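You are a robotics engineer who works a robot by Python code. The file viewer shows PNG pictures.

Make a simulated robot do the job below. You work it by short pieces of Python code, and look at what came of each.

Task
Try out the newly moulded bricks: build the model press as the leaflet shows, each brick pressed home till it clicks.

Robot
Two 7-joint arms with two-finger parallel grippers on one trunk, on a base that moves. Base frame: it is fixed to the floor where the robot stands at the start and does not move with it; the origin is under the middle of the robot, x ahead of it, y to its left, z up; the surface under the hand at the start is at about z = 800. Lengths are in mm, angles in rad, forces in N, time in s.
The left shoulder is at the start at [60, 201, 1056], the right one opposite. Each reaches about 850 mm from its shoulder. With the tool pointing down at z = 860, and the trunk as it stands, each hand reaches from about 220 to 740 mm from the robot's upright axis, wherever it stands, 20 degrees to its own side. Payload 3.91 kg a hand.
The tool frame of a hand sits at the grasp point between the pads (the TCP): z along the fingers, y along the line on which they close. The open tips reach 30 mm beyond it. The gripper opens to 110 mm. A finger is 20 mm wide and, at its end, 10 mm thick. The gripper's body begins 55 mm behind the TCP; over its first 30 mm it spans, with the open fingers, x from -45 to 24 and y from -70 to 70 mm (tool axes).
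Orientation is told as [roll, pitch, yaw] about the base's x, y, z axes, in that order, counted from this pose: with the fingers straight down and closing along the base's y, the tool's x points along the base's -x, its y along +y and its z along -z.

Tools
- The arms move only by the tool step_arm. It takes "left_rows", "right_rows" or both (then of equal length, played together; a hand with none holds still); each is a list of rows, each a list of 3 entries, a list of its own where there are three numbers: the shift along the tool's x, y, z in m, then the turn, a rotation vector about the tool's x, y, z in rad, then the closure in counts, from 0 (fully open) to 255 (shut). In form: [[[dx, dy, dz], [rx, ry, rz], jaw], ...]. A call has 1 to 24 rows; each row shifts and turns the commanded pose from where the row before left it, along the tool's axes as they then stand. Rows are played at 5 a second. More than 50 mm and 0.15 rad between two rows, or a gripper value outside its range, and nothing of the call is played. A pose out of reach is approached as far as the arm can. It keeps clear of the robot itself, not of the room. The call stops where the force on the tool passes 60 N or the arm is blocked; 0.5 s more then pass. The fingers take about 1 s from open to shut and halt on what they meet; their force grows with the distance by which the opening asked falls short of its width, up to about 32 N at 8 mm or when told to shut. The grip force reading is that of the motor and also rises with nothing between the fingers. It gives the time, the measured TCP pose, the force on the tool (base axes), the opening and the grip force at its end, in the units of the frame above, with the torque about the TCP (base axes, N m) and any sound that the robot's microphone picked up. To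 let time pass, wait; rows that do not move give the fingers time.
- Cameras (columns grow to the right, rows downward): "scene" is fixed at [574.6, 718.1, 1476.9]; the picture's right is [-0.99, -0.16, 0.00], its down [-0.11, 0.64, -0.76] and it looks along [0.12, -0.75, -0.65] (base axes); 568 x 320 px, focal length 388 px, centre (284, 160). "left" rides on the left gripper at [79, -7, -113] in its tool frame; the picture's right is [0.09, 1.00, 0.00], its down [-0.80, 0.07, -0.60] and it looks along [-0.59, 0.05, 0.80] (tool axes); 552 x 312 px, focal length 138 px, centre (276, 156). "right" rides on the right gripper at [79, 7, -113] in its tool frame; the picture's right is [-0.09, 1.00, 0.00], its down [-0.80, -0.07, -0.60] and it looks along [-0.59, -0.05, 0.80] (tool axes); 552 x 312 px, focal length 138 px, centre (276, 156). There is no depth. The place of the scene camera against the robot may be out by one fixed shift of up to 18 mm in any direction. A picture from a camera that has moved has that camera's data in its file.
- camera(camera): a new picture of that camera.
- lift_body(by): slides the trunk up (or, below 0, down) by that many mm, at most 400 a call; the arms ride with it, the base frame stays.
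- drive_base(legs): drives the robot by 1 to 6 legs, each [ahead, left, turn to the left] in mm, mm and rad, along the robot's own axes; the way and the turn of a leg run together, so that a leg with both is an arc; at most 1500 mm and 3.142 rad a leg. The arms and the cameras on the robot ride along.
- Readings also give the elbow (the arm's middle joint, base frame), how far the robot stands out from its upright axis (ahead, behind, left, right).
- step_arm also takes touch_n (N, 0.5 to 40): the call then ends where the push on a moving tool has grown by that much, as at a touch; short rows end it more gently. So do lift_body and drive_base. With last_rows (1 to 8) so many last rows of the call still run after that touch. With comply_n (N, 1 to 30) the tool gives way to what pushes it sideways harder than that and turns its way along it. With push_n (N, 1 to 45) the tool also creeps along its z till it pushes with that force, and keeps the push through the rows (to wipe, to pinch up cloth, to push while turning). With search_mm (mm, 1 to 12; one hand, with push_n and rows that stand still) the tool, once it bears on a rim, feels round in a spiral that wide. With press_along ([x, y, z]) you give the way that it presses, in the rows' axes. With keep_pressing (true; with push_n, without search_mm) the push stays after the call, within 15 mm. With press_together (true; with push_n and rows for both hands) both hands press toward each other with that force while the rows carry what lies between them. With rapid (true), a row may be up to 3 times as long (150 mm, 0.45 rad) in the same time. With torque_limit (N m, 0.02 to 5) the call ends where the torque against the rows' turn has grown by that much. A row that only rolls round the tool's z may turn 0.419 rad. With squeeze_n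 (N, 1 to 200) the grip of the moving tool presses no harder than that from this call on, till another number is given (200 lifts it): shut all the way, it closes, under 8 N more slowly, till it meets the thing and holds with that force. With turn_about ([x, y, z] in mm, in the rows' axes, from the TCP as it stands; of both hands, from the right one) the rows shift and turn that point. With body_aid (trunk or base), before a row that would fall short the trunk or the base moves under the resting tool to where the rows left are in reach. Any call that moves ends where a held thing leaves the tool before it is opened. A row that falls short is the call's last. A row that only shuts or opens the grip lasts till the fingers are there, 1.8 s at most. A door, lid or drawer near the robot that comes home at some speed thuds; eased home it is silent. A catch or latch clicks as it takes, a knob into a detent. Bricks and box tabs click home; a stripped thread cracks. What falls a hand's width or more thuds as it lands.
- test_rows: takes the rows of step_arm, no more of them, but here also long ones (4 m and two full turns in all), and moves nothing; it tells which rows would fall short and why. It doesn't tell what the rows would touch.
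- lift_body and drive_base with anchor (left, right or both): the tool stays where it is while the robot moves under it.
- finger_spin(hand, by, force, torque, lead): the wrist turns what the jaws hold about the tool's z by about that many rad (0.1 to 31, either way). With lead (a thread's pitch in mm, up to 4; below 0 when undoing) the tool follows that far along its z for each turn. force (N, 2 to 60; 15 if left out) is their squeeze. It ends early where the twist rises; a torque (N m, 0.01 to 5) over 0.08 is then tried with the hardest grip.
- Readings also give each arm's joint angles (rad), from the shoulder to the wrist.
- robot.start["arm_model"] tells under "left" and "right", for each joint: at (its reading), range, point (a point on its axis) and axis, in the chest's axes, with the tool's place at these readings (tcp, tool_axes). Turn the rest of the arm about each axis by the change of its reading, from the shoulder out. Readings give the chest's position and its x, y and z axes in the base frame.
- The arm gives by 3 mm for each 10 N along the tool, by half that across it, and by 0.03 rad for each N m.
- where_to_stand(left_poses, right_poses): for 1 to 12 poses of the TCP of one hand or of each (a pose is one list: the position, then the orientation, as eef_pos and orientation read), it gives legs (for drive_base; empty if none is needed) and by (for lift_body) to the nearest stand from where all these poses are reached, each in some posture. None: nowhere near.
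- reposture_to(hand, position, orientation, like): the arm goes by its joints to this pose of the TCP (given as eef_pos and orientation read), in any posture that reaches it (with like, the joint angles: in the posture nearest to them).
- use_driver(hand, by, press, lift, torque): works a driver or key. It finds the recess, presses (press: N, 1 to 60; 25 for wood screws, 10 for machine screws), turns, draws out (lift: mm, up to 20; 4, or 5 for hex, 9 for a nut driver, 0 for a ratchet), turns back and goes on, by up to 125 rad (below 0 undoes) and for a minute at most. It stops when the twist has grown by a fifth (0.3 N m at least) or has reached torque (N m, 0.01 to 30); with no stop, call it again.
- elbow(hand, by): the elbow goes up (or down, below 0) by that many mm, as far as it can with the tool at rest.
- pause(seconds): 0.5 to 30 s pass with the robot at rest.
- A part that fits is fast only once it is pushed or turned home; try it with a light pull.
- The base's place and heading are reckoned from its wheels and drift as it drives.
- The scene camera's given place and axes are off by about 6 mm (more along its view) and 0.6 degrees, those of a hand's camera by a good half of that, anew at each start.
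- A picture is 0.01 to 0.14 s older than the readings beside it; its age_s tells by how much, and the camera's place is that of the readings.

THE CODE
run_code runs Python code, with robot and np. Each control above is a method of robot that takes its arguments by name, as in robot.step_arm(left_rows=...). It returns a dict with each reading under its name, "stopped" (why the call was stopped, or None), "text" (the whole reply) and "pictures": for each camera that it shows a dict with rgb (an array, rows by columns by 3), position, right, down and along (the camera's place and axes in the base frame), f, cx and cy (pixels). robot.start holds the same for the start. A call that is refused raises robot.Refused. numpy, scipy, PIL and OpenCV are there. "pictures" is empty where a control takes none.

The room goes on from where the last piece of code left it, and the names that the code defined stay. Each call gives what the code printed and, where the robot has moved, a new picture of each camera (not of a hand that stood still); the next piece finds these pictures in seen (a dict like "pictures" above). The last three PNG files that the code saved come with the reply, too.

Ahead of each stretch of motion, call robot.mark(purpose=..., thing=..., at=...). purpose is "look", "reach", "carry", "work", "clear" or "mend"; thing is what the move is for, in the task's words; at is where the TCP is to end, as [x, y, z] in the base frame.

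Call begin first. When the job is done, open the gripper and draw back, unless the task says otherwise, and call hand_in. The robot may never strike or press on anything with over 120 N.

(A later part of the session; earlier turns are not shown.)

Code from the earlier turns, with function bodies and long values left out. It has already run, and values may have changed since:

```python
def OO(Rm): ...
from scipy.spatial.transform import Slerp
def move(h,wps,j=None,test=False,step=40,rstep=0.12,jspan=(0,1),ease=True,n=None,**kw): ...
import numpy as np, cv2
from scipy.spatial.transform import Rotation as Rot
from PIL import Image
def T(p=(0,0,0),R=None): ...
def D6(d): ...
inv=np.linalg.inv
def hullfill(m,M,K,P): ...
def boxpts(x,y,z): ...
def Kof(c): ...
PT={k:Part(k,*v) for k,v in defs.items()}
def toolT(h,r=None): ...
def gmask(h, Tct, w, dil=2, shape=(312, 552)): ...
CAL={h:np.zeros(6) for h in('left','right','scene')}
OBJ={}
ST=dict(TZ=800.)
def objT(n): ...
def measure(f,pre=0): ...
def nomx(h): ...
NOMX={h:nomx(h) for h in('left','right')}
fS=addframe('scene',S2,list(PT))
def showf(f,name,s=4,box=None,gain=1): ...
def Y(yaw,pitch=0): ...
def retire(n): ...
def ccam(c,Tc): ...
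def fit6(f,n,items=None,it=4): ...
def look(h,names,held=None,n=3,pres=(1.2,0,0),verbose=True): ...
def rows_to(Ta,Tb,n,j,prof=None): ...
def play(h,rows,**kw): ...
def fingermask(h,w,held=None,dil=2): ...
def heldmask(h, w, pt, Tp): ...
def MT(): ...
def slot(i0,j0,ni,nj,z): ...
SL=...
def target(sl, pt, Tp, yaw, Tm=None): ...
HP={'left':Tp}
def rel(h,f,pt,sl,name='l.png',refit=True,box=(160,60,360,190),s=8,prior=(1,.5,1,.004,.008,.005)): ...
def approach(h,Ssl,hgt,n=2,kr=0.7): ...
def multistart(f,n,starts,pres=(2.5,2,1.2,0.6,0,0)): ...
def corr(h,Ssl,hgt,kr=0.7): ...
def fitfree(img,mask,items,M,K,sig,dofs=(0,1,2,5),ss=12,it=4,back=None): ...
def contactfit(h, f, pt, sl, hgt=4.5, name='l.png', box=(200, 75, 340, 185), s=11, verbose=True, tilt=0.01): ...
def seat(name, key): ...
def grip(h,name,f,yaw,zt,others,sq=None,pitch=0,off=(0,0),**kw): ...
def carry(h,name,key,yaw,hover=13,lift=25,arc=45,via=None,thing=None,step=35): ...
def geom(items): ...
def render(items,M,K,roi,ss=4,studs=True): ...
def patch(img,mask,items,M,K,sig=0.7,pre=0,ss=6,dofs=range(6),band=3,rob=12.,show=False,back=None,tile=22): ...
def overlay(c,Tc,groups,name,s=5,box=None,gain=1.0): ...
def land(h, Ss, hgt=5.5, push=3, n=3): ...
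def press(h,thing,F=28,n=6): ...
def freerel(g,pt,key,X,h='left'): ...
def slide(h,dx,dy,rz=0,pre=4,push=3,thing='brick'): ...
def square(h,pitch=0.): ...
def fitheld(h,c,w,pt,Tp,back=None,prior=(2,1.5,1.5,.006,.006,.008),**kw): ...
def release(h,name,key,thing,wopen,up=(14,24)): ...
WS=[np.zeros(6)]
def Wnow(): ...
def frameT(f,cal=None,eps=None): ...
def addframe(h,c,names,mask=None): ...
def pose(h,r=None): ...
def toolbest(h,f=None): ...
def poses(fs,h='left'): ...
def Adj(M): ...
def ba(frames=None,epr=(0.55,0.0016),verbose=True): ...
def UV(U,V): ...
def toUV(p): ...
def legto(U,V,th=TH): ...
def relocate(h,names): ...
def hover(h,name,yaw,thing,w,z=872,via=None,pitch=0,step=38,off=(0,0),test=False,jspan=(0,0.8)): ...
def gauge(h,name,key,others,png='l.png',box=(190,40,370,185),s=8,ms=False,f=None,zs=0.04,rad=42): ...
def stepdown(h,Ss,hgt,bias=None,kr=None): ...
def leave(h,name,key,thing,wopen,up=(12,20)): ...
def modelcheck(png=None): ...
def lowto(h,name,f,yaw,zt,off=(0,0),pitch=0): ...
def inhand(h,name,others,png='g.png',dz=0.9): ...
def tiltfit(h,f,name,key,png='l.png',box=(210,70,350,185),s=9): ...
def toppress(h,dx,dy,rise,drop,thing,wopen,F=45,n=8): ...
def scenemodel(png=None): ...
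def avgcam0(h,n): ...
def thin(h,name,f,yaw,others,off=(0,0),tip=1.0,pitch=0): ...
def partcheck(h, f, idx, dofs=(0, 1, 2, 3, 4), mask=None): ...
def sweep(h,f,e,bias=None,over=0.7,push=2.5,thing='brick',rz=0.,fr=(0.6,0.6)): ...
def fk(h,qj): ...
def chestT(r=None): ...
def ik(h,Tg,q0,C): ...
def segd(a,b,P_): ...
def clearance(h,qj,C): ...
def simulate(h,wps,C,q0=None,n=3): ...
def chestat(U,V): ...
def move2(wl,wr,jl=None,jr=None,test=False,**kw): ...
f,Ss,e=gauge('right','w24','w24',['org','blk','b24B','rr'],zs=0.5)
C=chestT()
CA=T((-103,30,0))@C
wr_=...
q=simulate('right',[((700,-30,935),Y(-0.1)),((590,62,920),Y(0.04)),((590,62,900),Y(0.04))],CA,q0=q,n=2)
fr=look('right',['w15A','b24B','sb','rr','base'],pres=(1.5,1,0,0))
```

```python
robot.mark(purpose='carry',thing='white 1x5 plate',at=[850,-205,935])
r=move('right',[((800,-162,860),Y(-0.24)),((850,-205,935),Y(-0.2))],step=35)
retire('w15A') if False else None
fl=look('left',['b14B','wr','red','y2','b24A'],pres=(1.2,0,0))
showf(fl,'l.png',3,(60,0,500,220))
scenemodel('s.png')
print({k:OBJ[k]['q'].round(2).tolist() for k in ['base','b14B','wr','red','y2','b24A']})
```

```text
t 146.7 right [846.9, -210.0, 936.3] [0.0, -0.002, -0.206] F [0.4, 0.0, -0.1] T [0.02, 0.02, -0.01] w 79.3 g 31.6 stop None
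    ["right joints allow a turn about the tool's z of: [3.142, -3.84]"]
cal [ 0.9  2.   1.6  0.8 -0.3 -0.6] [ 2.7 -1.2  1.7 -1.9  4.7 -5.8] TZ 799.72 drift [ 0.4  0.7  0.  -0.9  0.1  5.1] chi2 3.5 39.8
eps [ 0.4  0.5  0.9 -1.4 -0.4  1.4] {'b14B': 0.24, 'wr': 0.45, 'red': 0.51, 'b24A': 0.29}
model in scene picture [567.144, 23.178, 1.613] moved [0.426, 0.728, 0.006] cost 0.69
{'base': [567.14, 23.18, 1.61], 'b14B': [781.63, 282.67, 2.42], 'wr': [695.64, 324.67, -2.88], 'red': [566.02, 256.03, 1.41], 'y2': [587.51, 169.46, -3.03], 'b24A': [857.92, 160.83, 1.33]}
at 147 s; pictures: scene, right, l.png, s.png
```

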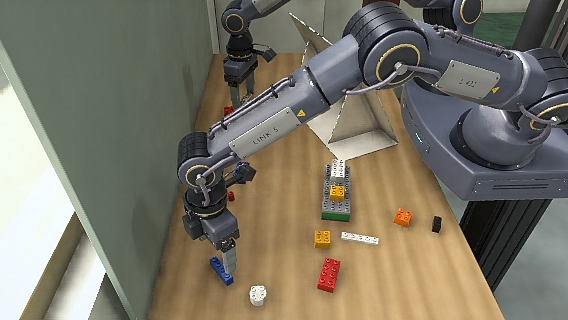

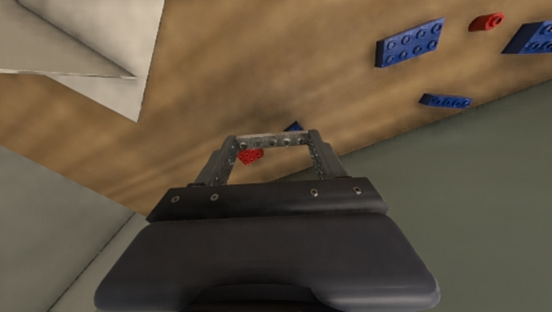

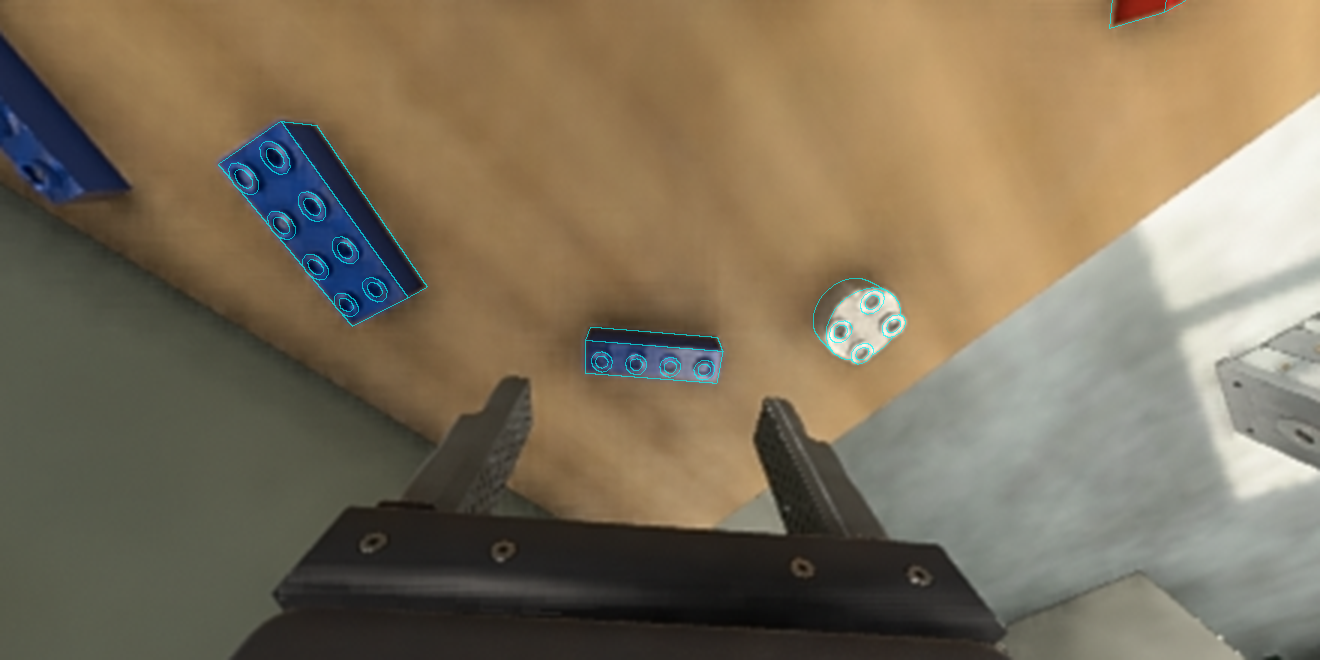

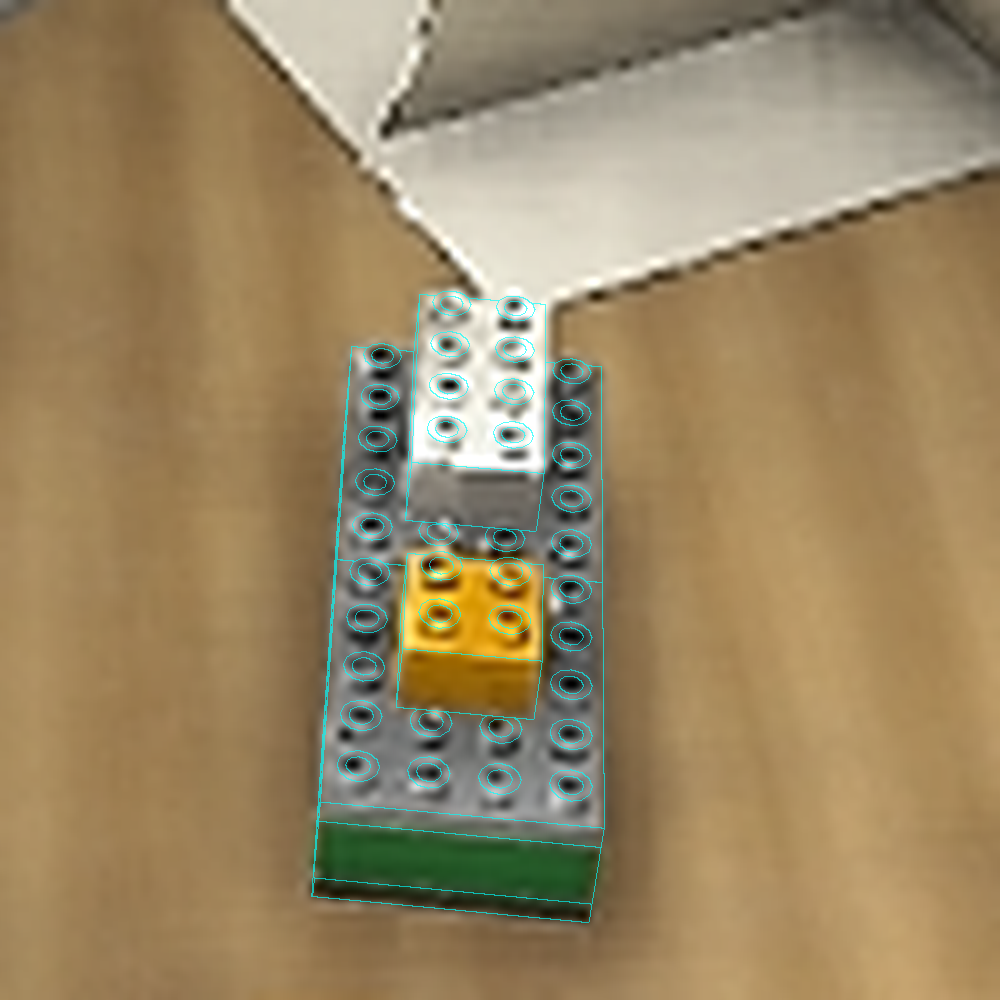

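```python
robot.mark(purpose='reach',thing='blue 1x4 brick',at=[782,283,836])
g=grip('left','b14B',fl,OBJ['b14B']['q'][2]-np.pi/2,36.5,['wr','b24A','red'])
def carry2(h,name,key,yaw,hover=14,lift=25,top=None,off=(0,0),drop=14,via=None,thing=None,step=35,test=False,pitch=None):
    # over the model at height `top`, then straight down to `hover` over the slot, `off` (tool axes) beside it
    Tt=target(SL[key],PT[name],HP[h],yaw); p0,Ra=pose(h); Rb=Tt[:3,:3]; pb=Tt[:3,3]+[0,0,hover]+Y(yaw)@[off[0],off[1],0]
    Rm=Slerp([0,1],Rot.from_matrix(np.array([Ra,Rb])))(0.6).as_matrix()
    mid=0.45*p0+0.55*pb; mid[2]=top if top else pb[2]+drop+6
    wps=[(p0+[0,0,lift],Ra)]+(via or [(mid,Rm)])+([(pb+[0,0,drop],Rb)] if drop else [])+[(pb,Rb)]
    print('target',Tt[:3,3],OO(Rb)*1e3)
    if test:
        simulate(h,wps,chestT(),n=1); return move(h,wps,step=step,rstep=0.13,test=True)
    robot.mark(purpose='carry',thing=thing or name,at=Tt[:3,3].round().tolist())
    return move(h,wps,step=step,rstep=0.13)
carry2('left','b14B','b14lo',1.6,hover=14,off=(3,0),drop=20,top=910,test=True)
```

```text
t 148.9 left [781.4, 275.3, 836.6] [0.006, 0.002, 0.851] F [-0.6, 0.5, 0.5] T [0.0, -0.02, 0.0] w 62.4 g 32.4 stop None
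    ["left joints allow a turn about the tool's z of: [3.84, -2.793]"]
held b14B in tool [-0.89, 0.19, 35.36] turn 1.571 cost 0.23 tool z 836.0 | free fit [-0.83, 0.17, 35.25] sd z 0.26
target [567.2  30.4 867.1] [   4.7    2.1 1613.6]
[780. 281. 861.] err 0.0 stand upper 257, wall body 47, elbow [ 539.  193. 1242.] [0.14, 1.2, -0.25, 0.9, -0.14, 0.98, 0.51]
[663. 141. 910.] err 0.1 stand cam 196, wall body 179, elbow [ 489.  113. 1372.] [-0.27, 0.86, -0.42, 1.71, -0.06, 0.61, 1.15]
[567.  27. 901.] err 0.1 stand cam 66, wall body 294, elbow [ 465.   28. 1401.] [-0.63, 0.86, -0.49, 2.1, 0.09, 0.34, 1.6]
[567.  27. 881.] err 0.0 stand cam 74, wall body 294, elbow [ 481.   27. 1386.] [-0.59, 0.92, -0.46, 2.09, 0.1, 0.29, 1.6]
13 every row is in reach
at 149 s; pictures: scene, left, g.png
```

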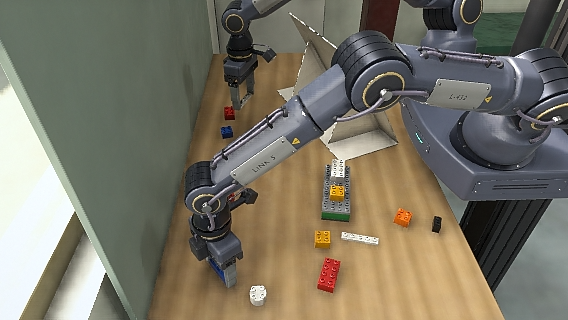

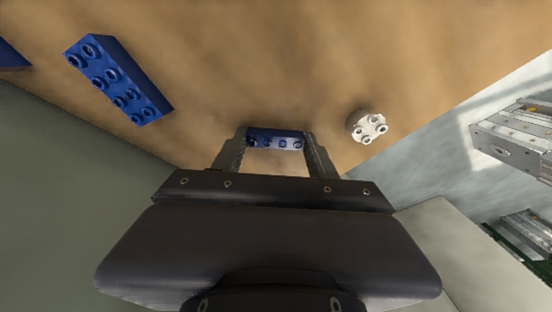

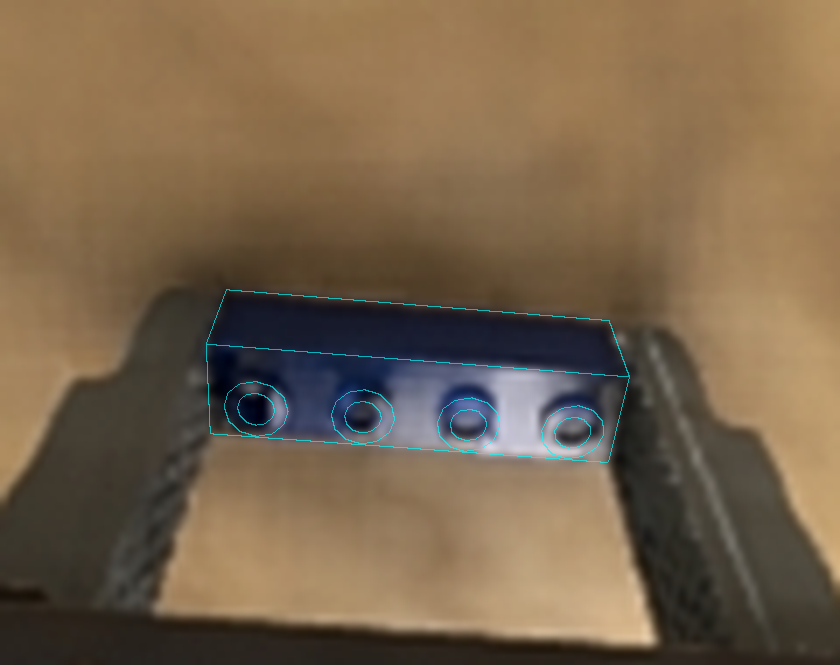

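```python
r=carry2('left','b14B','b14lo',1.6,hover=10,off=(2.5,0),drop=22,top=910,thing='blue 1x4 brick')
f,Ss,e=gauge('left','b14B','b14lo',['b24B','org','w15B'])
```

```text
target [567.2  30.4 867.1] [   4.7    2.1 1613.6]
t 152.0 left [567.5, 25.3, 875.5] [0.005, -0.001, 1.608] F [0.6, -0.5, -0.4] T [-0.03, 0.01, 0.01] w 62.4 g 32.3 stop None
    ["left joints allow a turn about the tool's z of: [5.76, -2.443]"]
model refit [ 0.9  0.3  0.4  0.   2.3 -0.6] local [0.3, 0.01] 0.46 | held change [-0.3  0.1  0.  -0.9] 0.29
  OFF SLOT: tool x 1.52  tool y -1.20  height 7.04 | tilt -4.0 0.1  turn -1.1 mrad
at 152 s; pictures: scene, left, l.png
```

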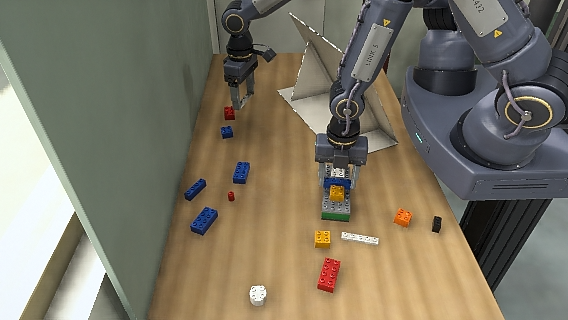

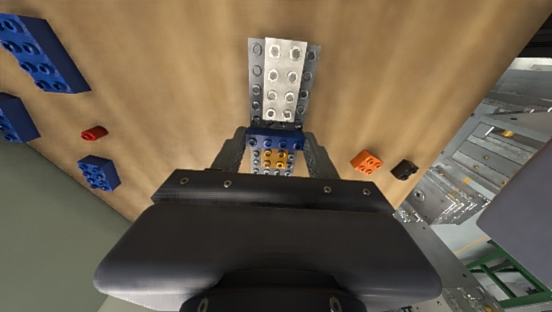

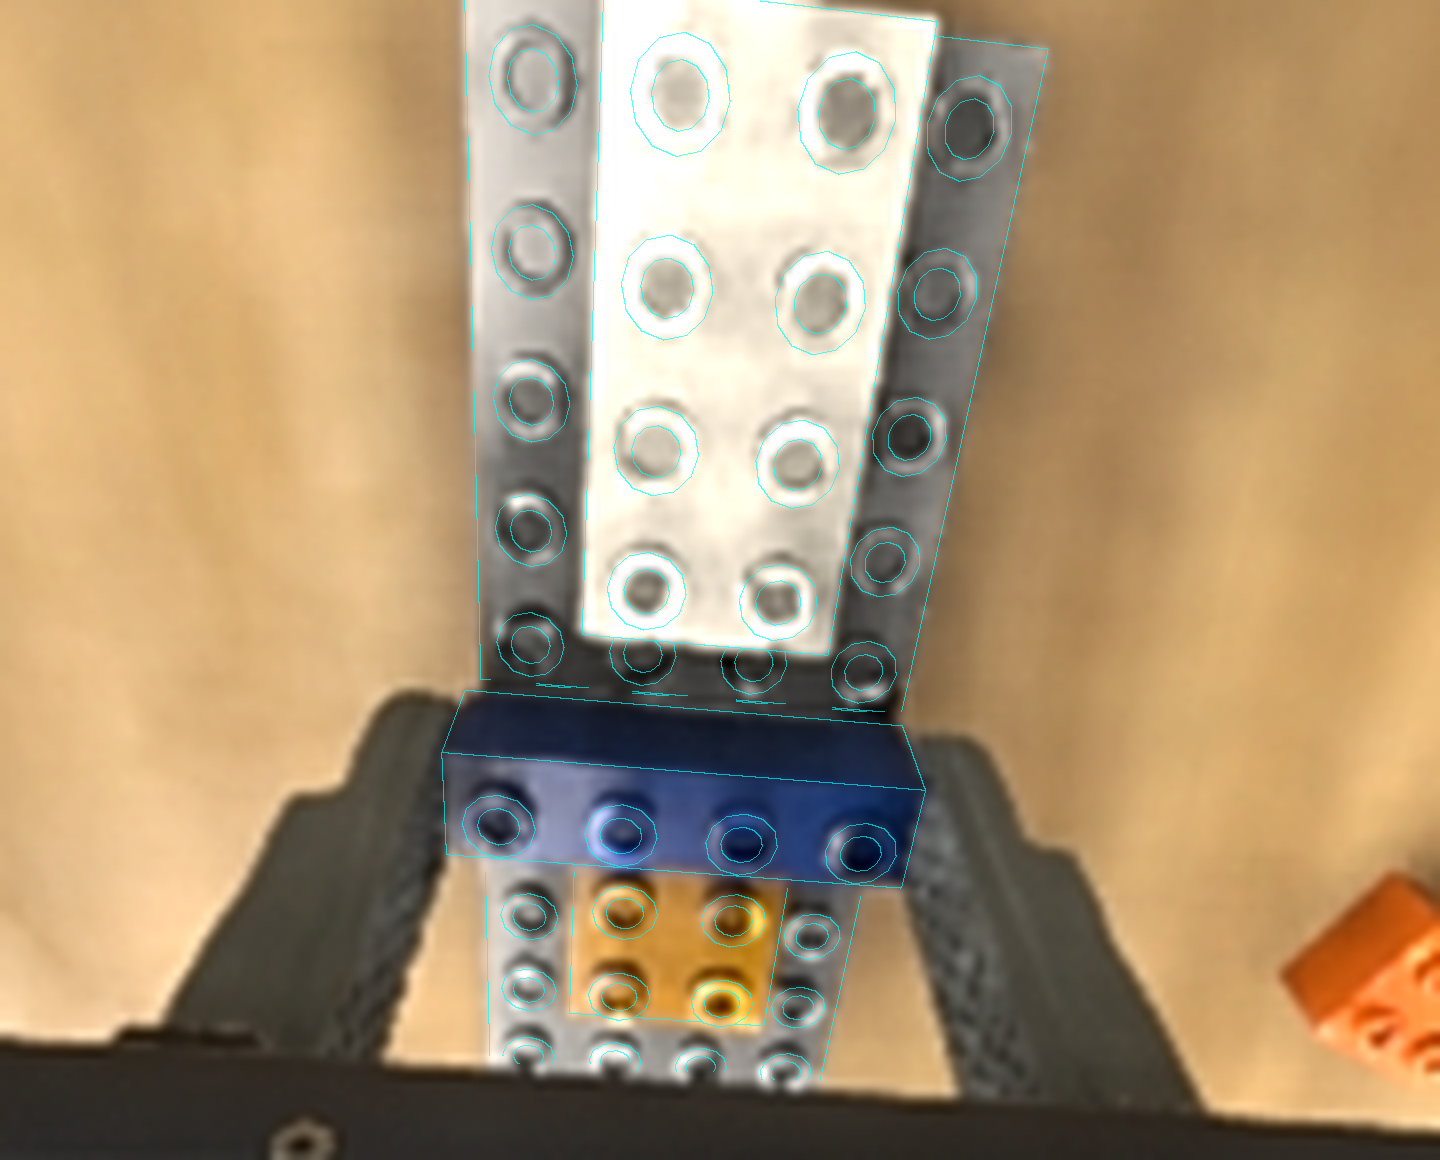

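```python
r=sweep('left',f,e,thing='blue 1x4 brick',over=0.5,fr=(0.5,0.7))
f,Ss,e=gauge('left','b14B','b14lo',['b24B','org','w15B'])
```

```text
t 153.8 left [566.1, 27.7, 871.0] [0.004, -0.001, 1.606] F [0.9, 0.7, 0.0] T [-0.04, -0.01, 0.0] w 62.4 g 32.5 stop None
    ["left joints allow a turn about the tool's z of: [5.76, -2.443]"]
model refit [ 0.2  0.2  0.6 -1.5  2.  -0.4] local [0.05, 0.03] 0.37 | held change [-0.  -0.   0.  -0.1] 0.28
  OFF SLOT: tool x -0.61  tool y -0.25  height 2.81 | tilt -2.8 0.6  turn -2.1 mrad
at 154 s; pictures: scene, left, l.png
```

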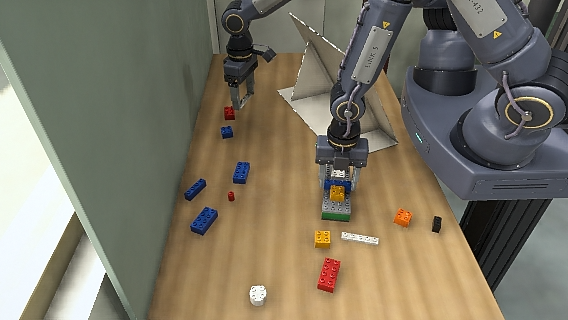

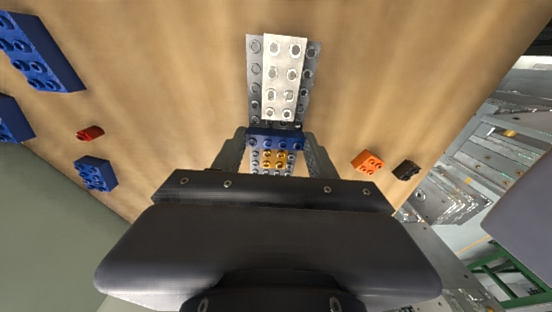

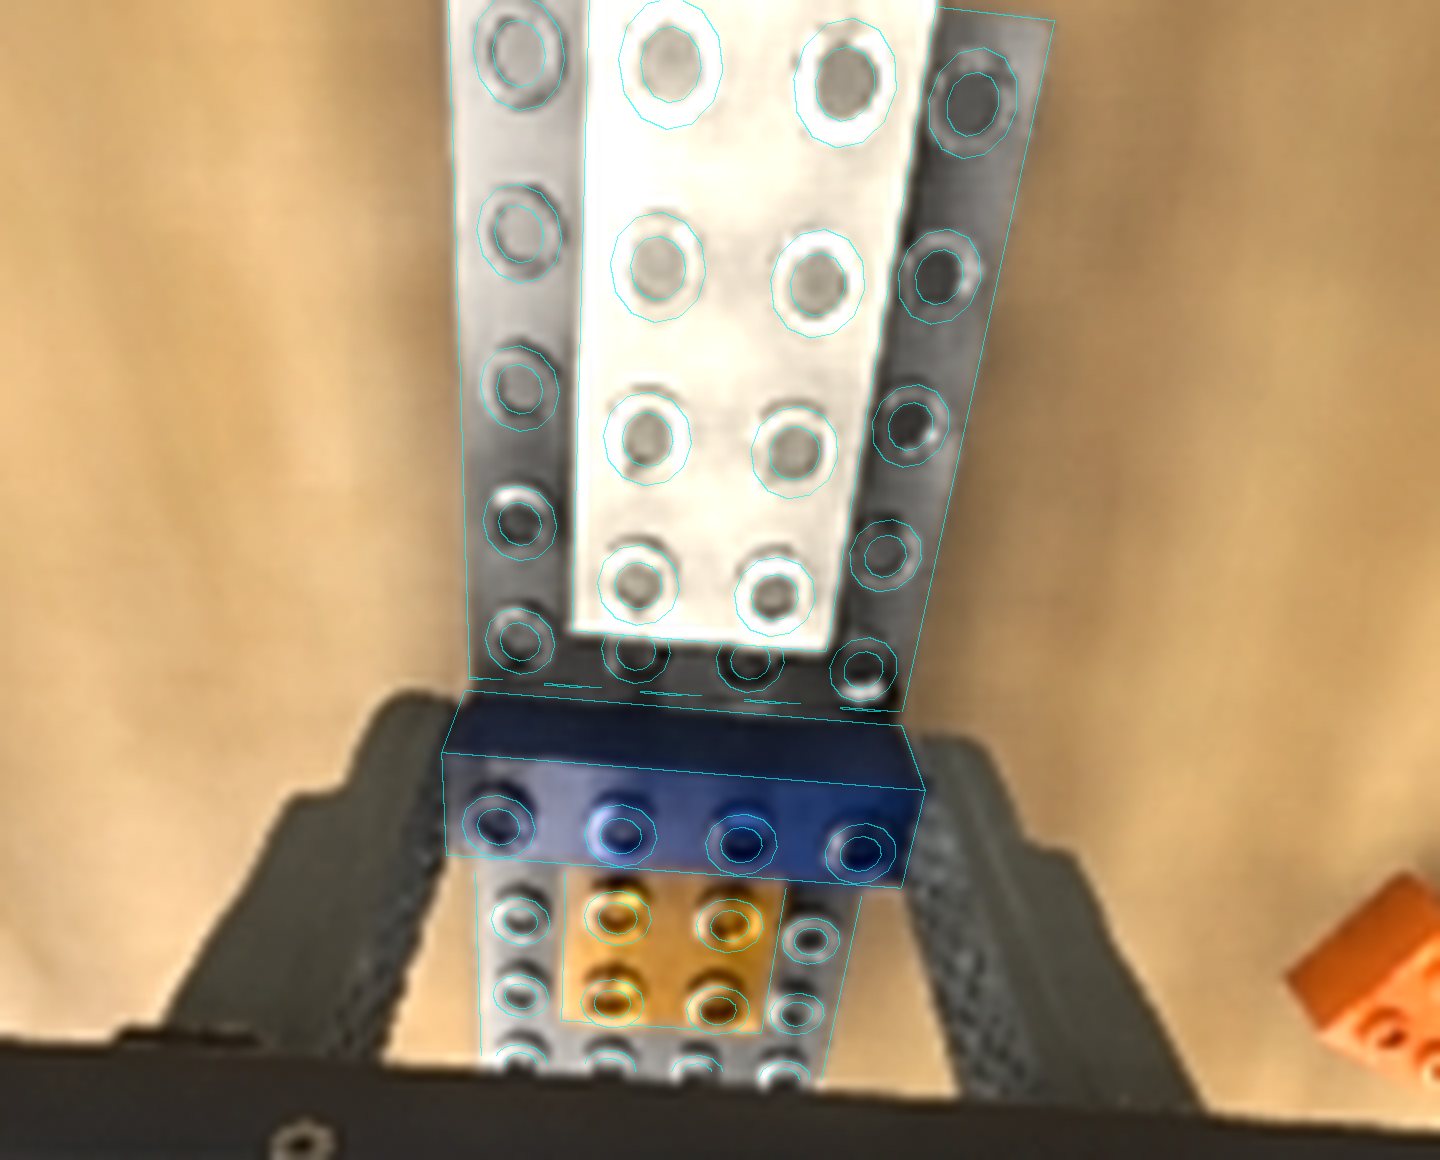

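```python
r=press('left','blue 1x4 brick',26,6)
f,Ss,e=gauge('left','b14B','b14lo',['b24B','org','w15B'],zs=0.5,png=None)
```

```text
t 155.2 left [567.0, 26.8, 868.0] [0.004, -0.002, 1.608] F [-3.5, 1.8, 26.6] T [-0.03, 0.05, 0.0] w 62.4 g 31.9 stop None
    ["left joints allow a turn about the tool's z of: [5.76, -2.443]", 'heard: click']
mean [-2.05, 0.72, 19.05]
model refit [ 0.2  0.3  0.7 -1.   1.3  0.4] local [0.02, 0.0] 0.35 | held change [0.  0.2 0.1 5.7] 0.27
  OFF SLOT: tool x -0.40  tool y -0.17  height -0.63 | tilt -3.1 1.5  turn 4.1 mrad
at 155 s; pictures: scene, left
```

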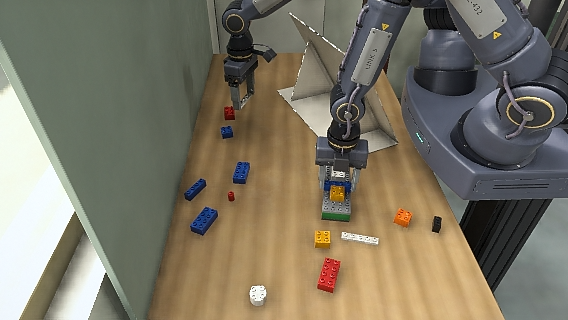

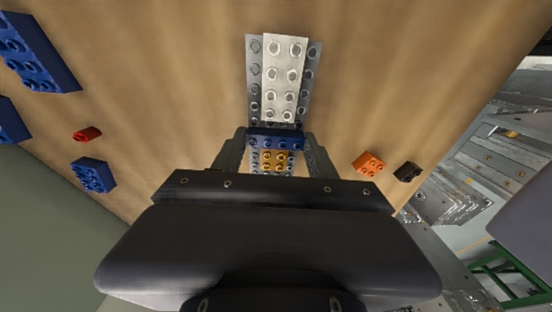

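```python
c=avgcam0('scene',6); Tc=frameT(fS); K=Kof(c); print(K,Tc[:3,3])
def prj(P):
    X=(inv(Tc)@np.c_[P,np.ones(len(P))].T).T[:,:3]; return np.c_[K[1]+K[0]*X[:,0]/X[:,2],K[2]+K[0]*X[:,1]/X[:,2]] if len(K)==3 else None
from PIL import ImageDraw
def crop(box,s):
    return Image.fromarray(c['rgb']).crop(box).resize(((box[2]-box[0])*s,(box[3]-box[1])*s),Image.BICUBIC)
def drawl(im,box,s,P,col='cyan'):
    uv=(prj(np.array(P,float))-box[:2])*s; ImageDraw.Draw(im).line([tuple(x) for x in uv],fill=col,width=1)
def boxl(im,box,s,M,lo,hi):
    import itertools
    V=np.array(list(itertools.product(*zip(lo,hi))),float)
    for i in range(8):
        for j in range(i):
            if (V[i]!=V[j]).sum()==1: drawl(im,box,s,[(M@np.r_[V[i],1])[:3],(M@np.r_[V[j],1])[:3]])
b=(205,0,295,120); im=crop(b,10); boxl(im,b,10,toolT('right'),(-45,-70,-85),(24,70,-55)); im.save('a.png')
b=(295,80,395,210); im=crop(b,9); boxl(im,b,9,toolT('left'),(-45,-70,-85),(24,70,-55)); im.save('b.png')
b=(120,40,260,320); im=crop(b,4)
for U,col in ((660,'cyan'),(680,'red')): drawl(im,b,4,[np.r_[UV(U,-900),799.7],np.r_[UV(U,300),799.7]],col)
im.save('c.png')
```

```text
(388.2, 284.0, 160.0) [ 580.1  712.5 1483.7]
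at 155 s; pictures: a.png, b.png, c.png
```

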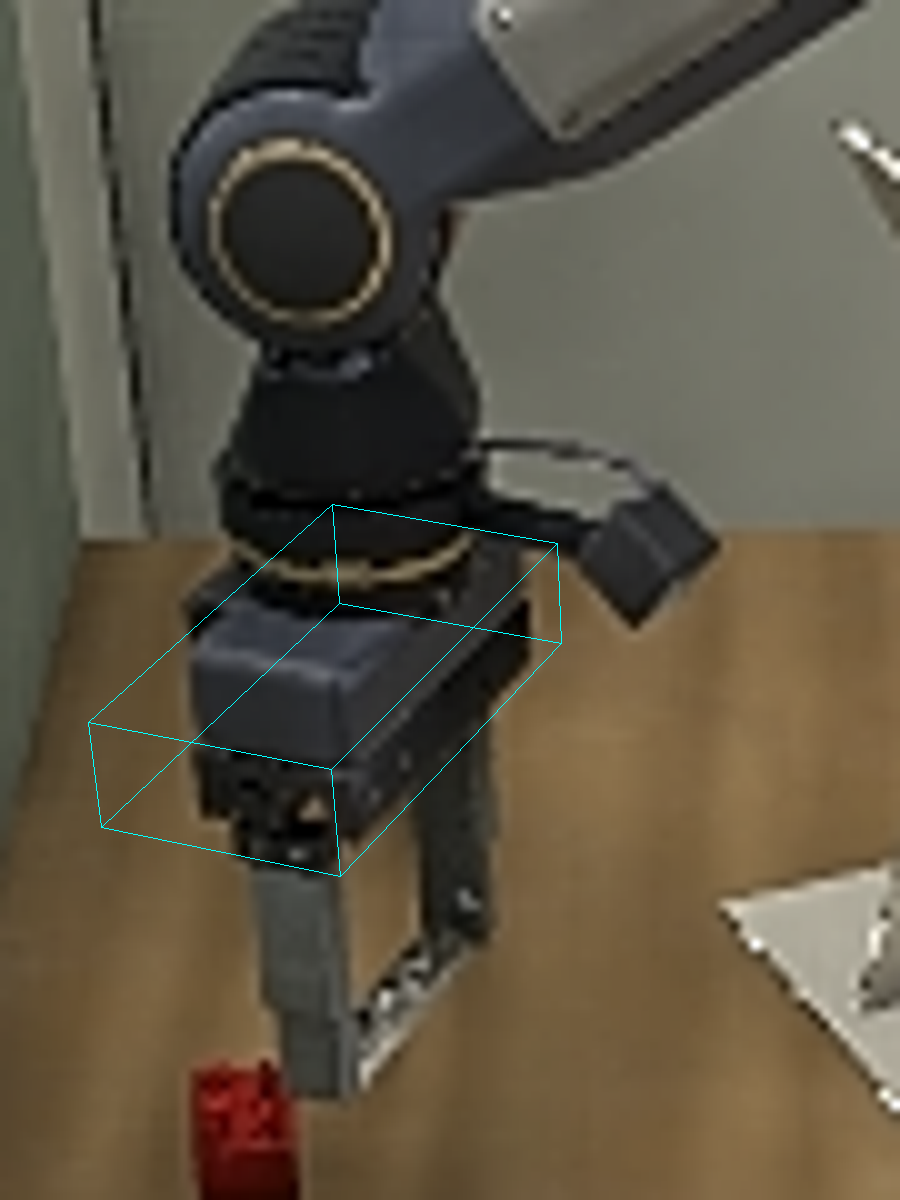

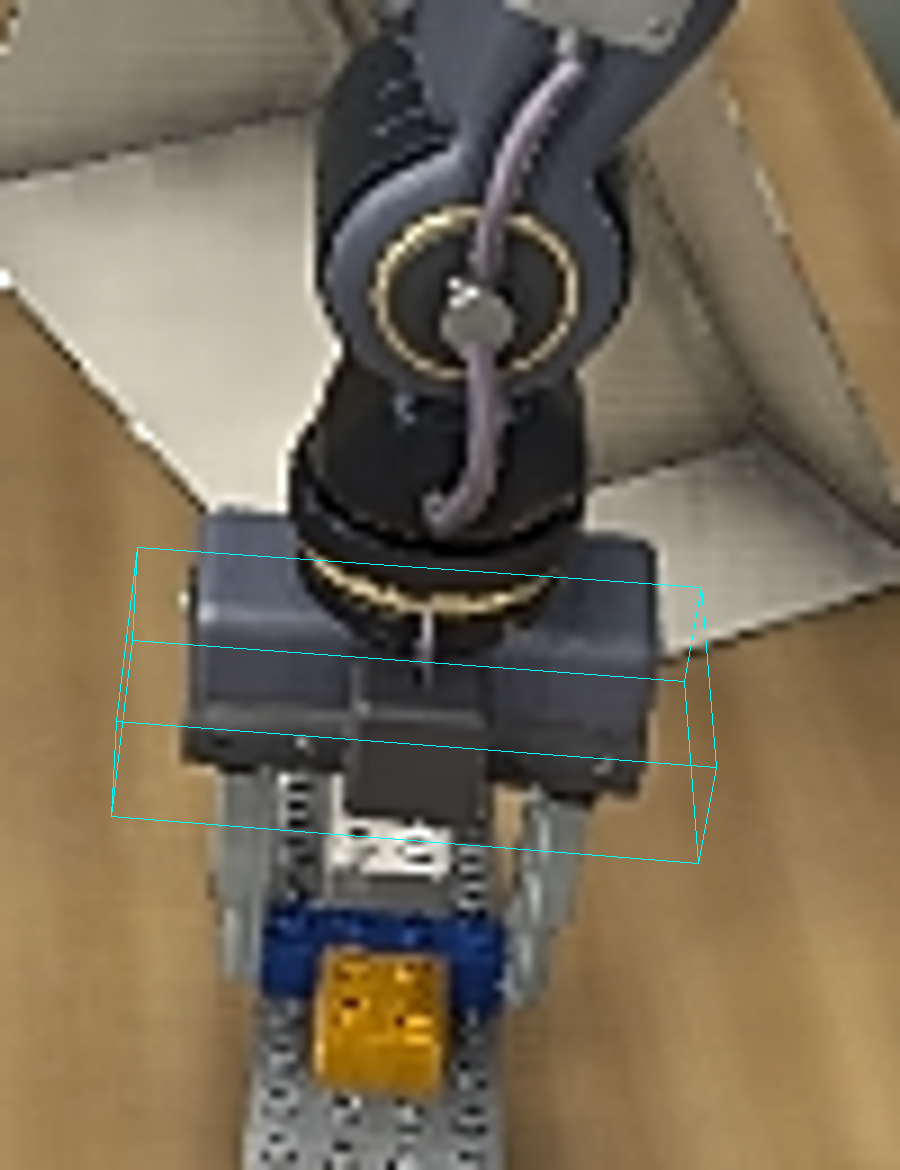

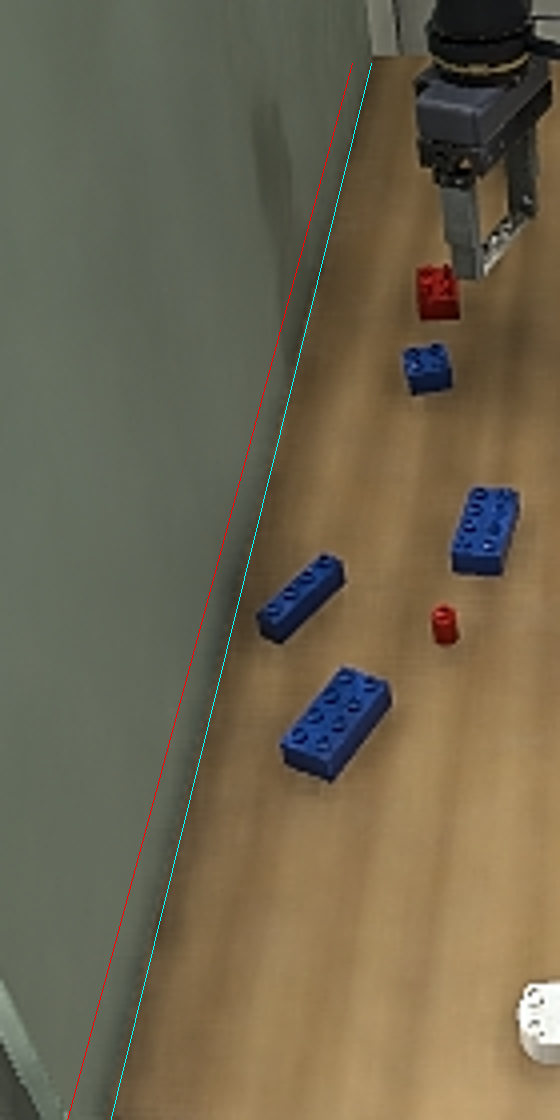

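```python
r=leave('left','b14B','b14lo','blue 1x4 brick',76,up=(12,18))
r=hover('left','b24A',OBJ['b24A']['q'][2]-np.pi/2,'blue 2x4 brick',82,z=868,via=[((640,62,912),Y(1.15)),((800,140,895),Y(0.1))])
fl=look('left',['b24A','b14A','rr','b24B','wr'],pres=(1.2,0,0))
showf(fl,'l.png',3,(60,0,500,220))
scenemodel('s.png')
print({k:OBJ[k]['q'].round(2).tolist() for k in ['base','b24A','b14A','rr','b24B']})
```

```text
t 157.5 left [566.2, 28.8, 900.9] [0.005, -0.002, 1.608] F [-0.1, 0.7, -0.7] T [-0.01, 0.01, 0.0] w 76.4 g 0.1 stop None
    ["left joints allow a turn about the tool's z of: [5.76, -2.269]"]
t 162.1 left [859.0, 153.4, 870.1] [-0.004, 0.001, -0.252] F [-0.4, -0.9, 0.0] T [0.01, 0.0, -0.03] w 82.5 g 0.2 stop None
    ["left joints allow a turn about the tool's z of: [2.793, -3.491]"]
cal [ 1.1  1.9  1.5  0.9 -0.5 -0.5] [ 2.8 -1.4  1.8 -1.9  4.2 -5.5] TZ 799.72 drift [ 0.8  0.6 -0.1 -0.7 -0.3  5.5] chi2 3.6 39.0
eps [ 1.2  0.5 -0.2  0.3  2.9 -0.4] {'b24A': 0.15, 'b14A': 0.29, 'rr': 0.27, 'b24B': 0.32}
model in scene picture [566.228, 23.182, 1.604] moved [-0.444, 0.197, -0.007] cost 0.69
{'base': [566.23, 23.18, 1.6], 'b24A': [858.03, 160.82, 1.33], 'b14A': [912.47, 67.07, 1.22], 'rr': [818.56, 75.98, -3.27], 'b24B': [815.3, -12.33, 1.62]}
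at 162 s; pictures: scene, left, l.png, s.png
```

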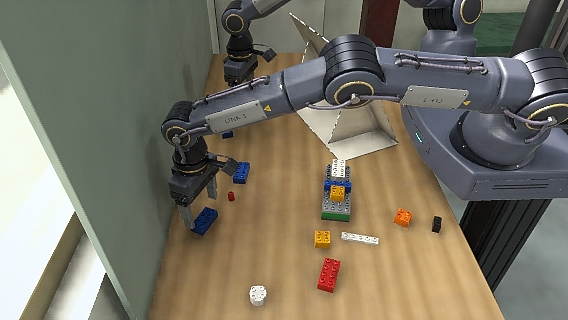

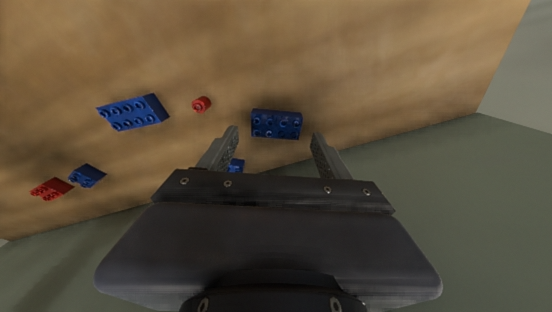

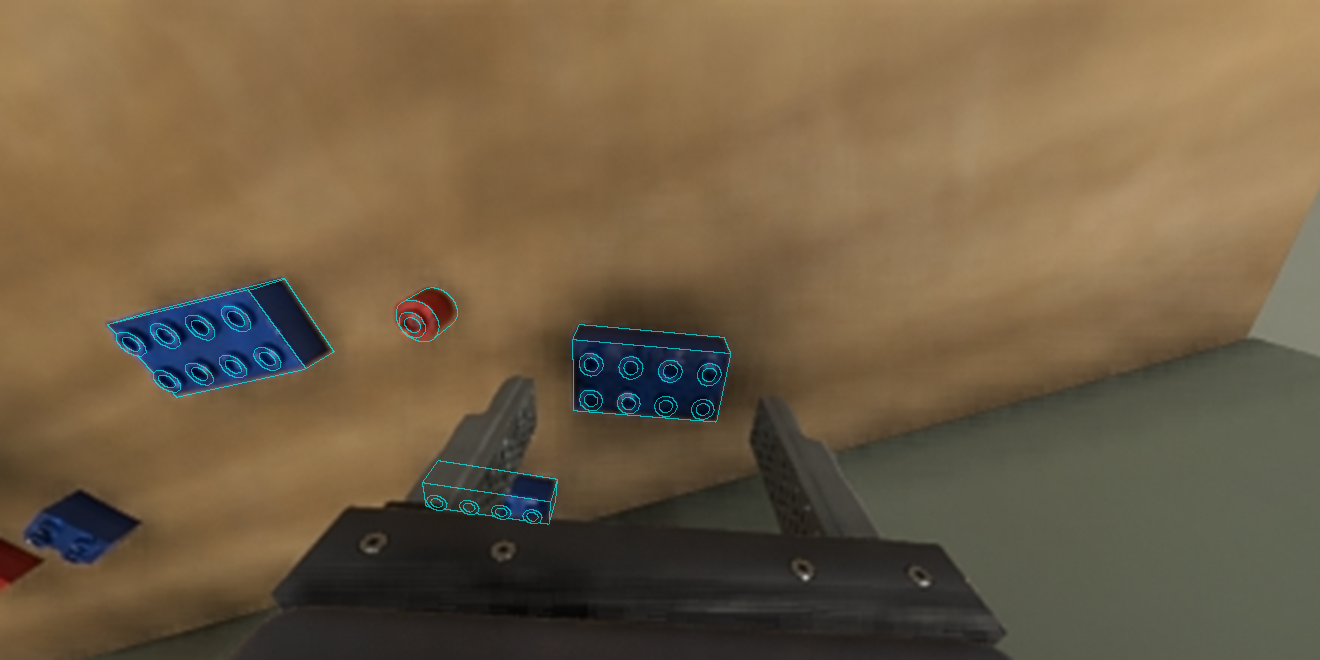

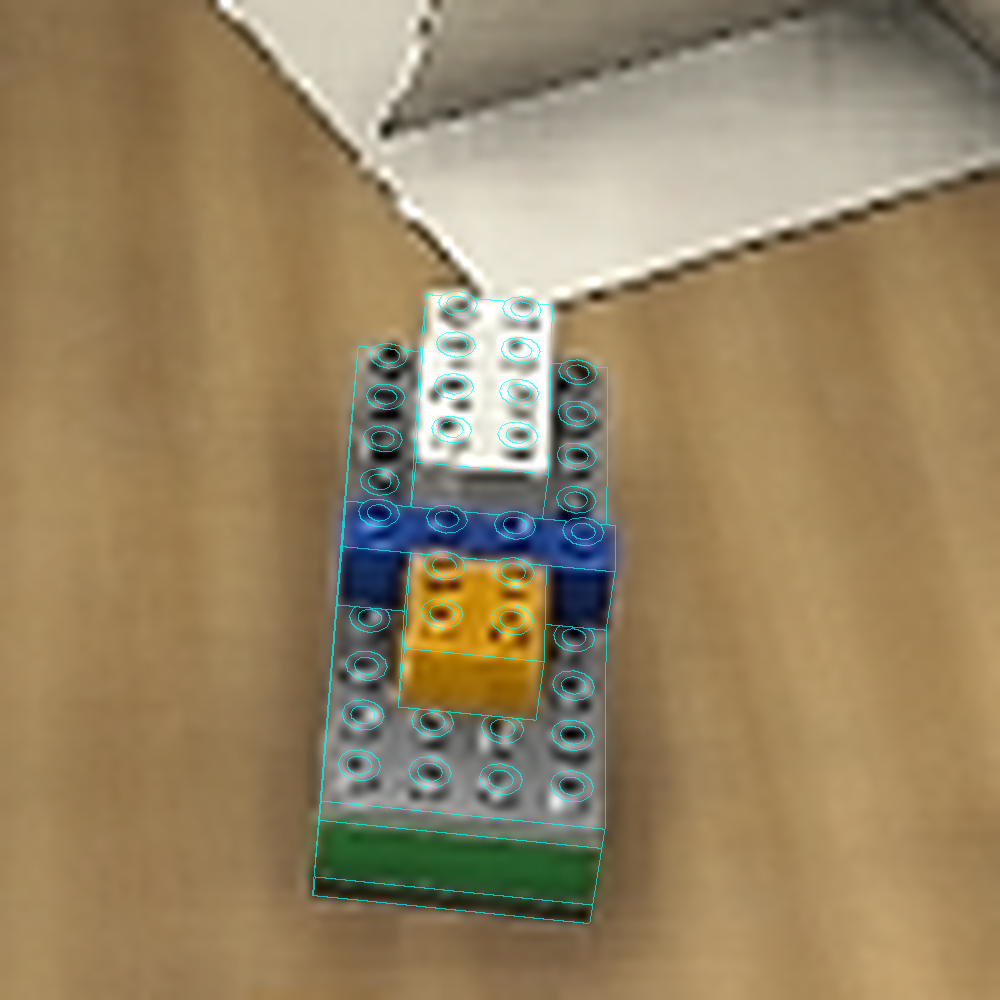

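```python
robot.mark(purpose='reach',thing='blue 2x4 brick',at=[858,161,836])
g=grip('left','b24A',fl,OBJ['b24A']['q'][2]-np.pi/2,36.5,['rr','b24B'])
carry2('left','b24A','b24lo',-1.54,hover=10,off=(3,0),drop=12,top=900,test=True)
```

```text
t 164.3 left [856.2, 155.8, 835.6] [-0.004, -0.001, -0.252] F [-0.4, -0.3, -1.4] T [0.04, 0.01, -0.02] w 62.6 g 31.8 stop None
    ["left joints allow a turn about the tool's z of: [2.793, -3.491]"]
held b24A in tool [-0.67, 0.51, 34.33] turn 1.571 cost 0.09 tool z 834.9 | free fit [-0.97, 0.49, 34.88] sd z 0.25
target [563.7  87.9 866.1] [   -3.3    -2.5 -1537.8]
[856. 162. 861.] err 0.0 stand upper 217, wall body 5, elbow [ 569.  141. 1188.] [0.02, 1.42, -0.01, 0.57, -0.36, 1.17, -0.32]
[695. 123. 900.] err 0.0 stand body 234, wall body 151, elbow [ 493.  179. 1336.] [0.02, 0.91, 0.04, 1.59, -0.59, 0.74, -0.76]
[564.  91. 888.] err 0.2 stand wrist 176, wall body 289, elbow [ 459.  173. 1376.] [-0.03, 0.76, -0.02, 2.1, -0.88, 0.44, -0.89]
[564.  91. 876.] err 0.3 stand wrist 176, wall body 289, elbow [ 469.  169. 1368.] [-0.04, 0.79, -0.05, 2.1, -0.9, 0.4, -0.87]
13 every row is in reach
at 164 s; pictures: scene, left, g.png
```

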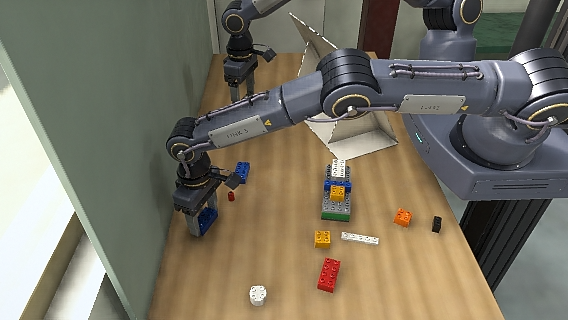

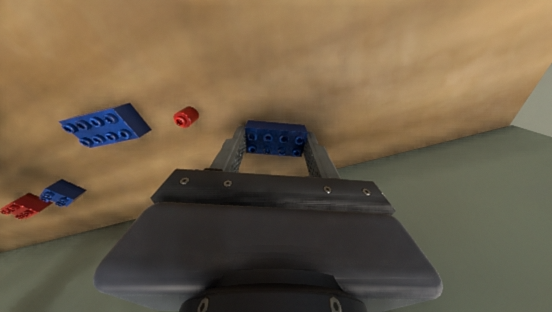

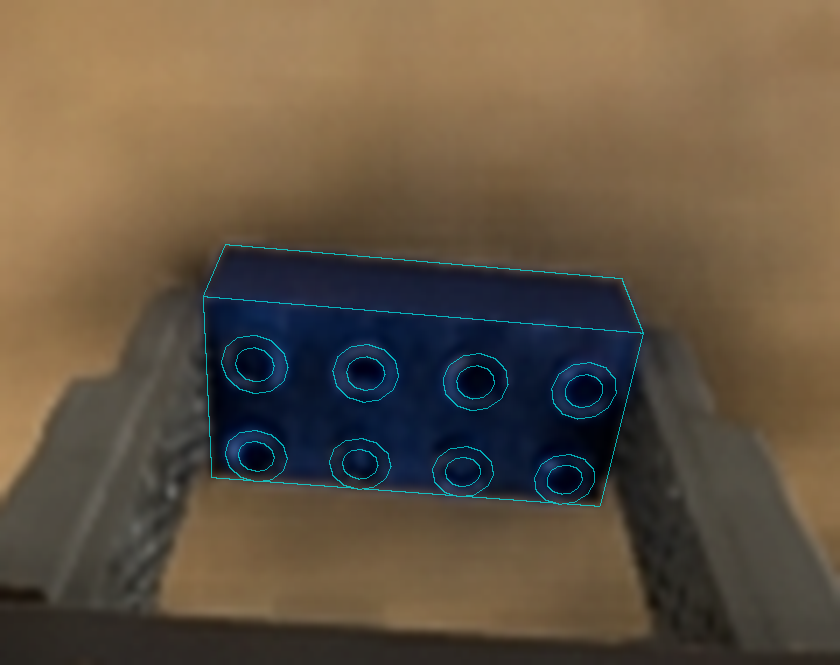

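```python
r=carry2('left','b24A','b24lo',-1.54,hover=10.5,off=(3,0),drop=14,top=900,thing='blue 2x4 brick')
f,Ss,e=gauge('left','b24A','b24lo',['y2','w15B','org','red'])
```

```text
target [563.7  87.9 866.1] [   -3.3    -2.5 -1537.8]
t 168.1 left [564.7, 86.6, 874.2] [0.0, 0.001, -1.542] F [0.0, 0.1, -0.3] T [0.01, -0.03, 0.01] w 62.6 g 31.9 stop None
    ["left joints allow a turn about the tool's z of: [2.443, -5.76]"]
model refit [ 0.   0.   0.1  0.1  0.1 -2.5] local [0.03, 0.05] 0.34 | held change [ 0.1  0.1 -0.   1.9] 0.26
  OFF SLOT: tool x 2.35  tool y 0.67  height 7.71 | tilt 5.0 -3.7  turn 5.7 mrad
at 168 s; pictures: scene, left, l.png
```

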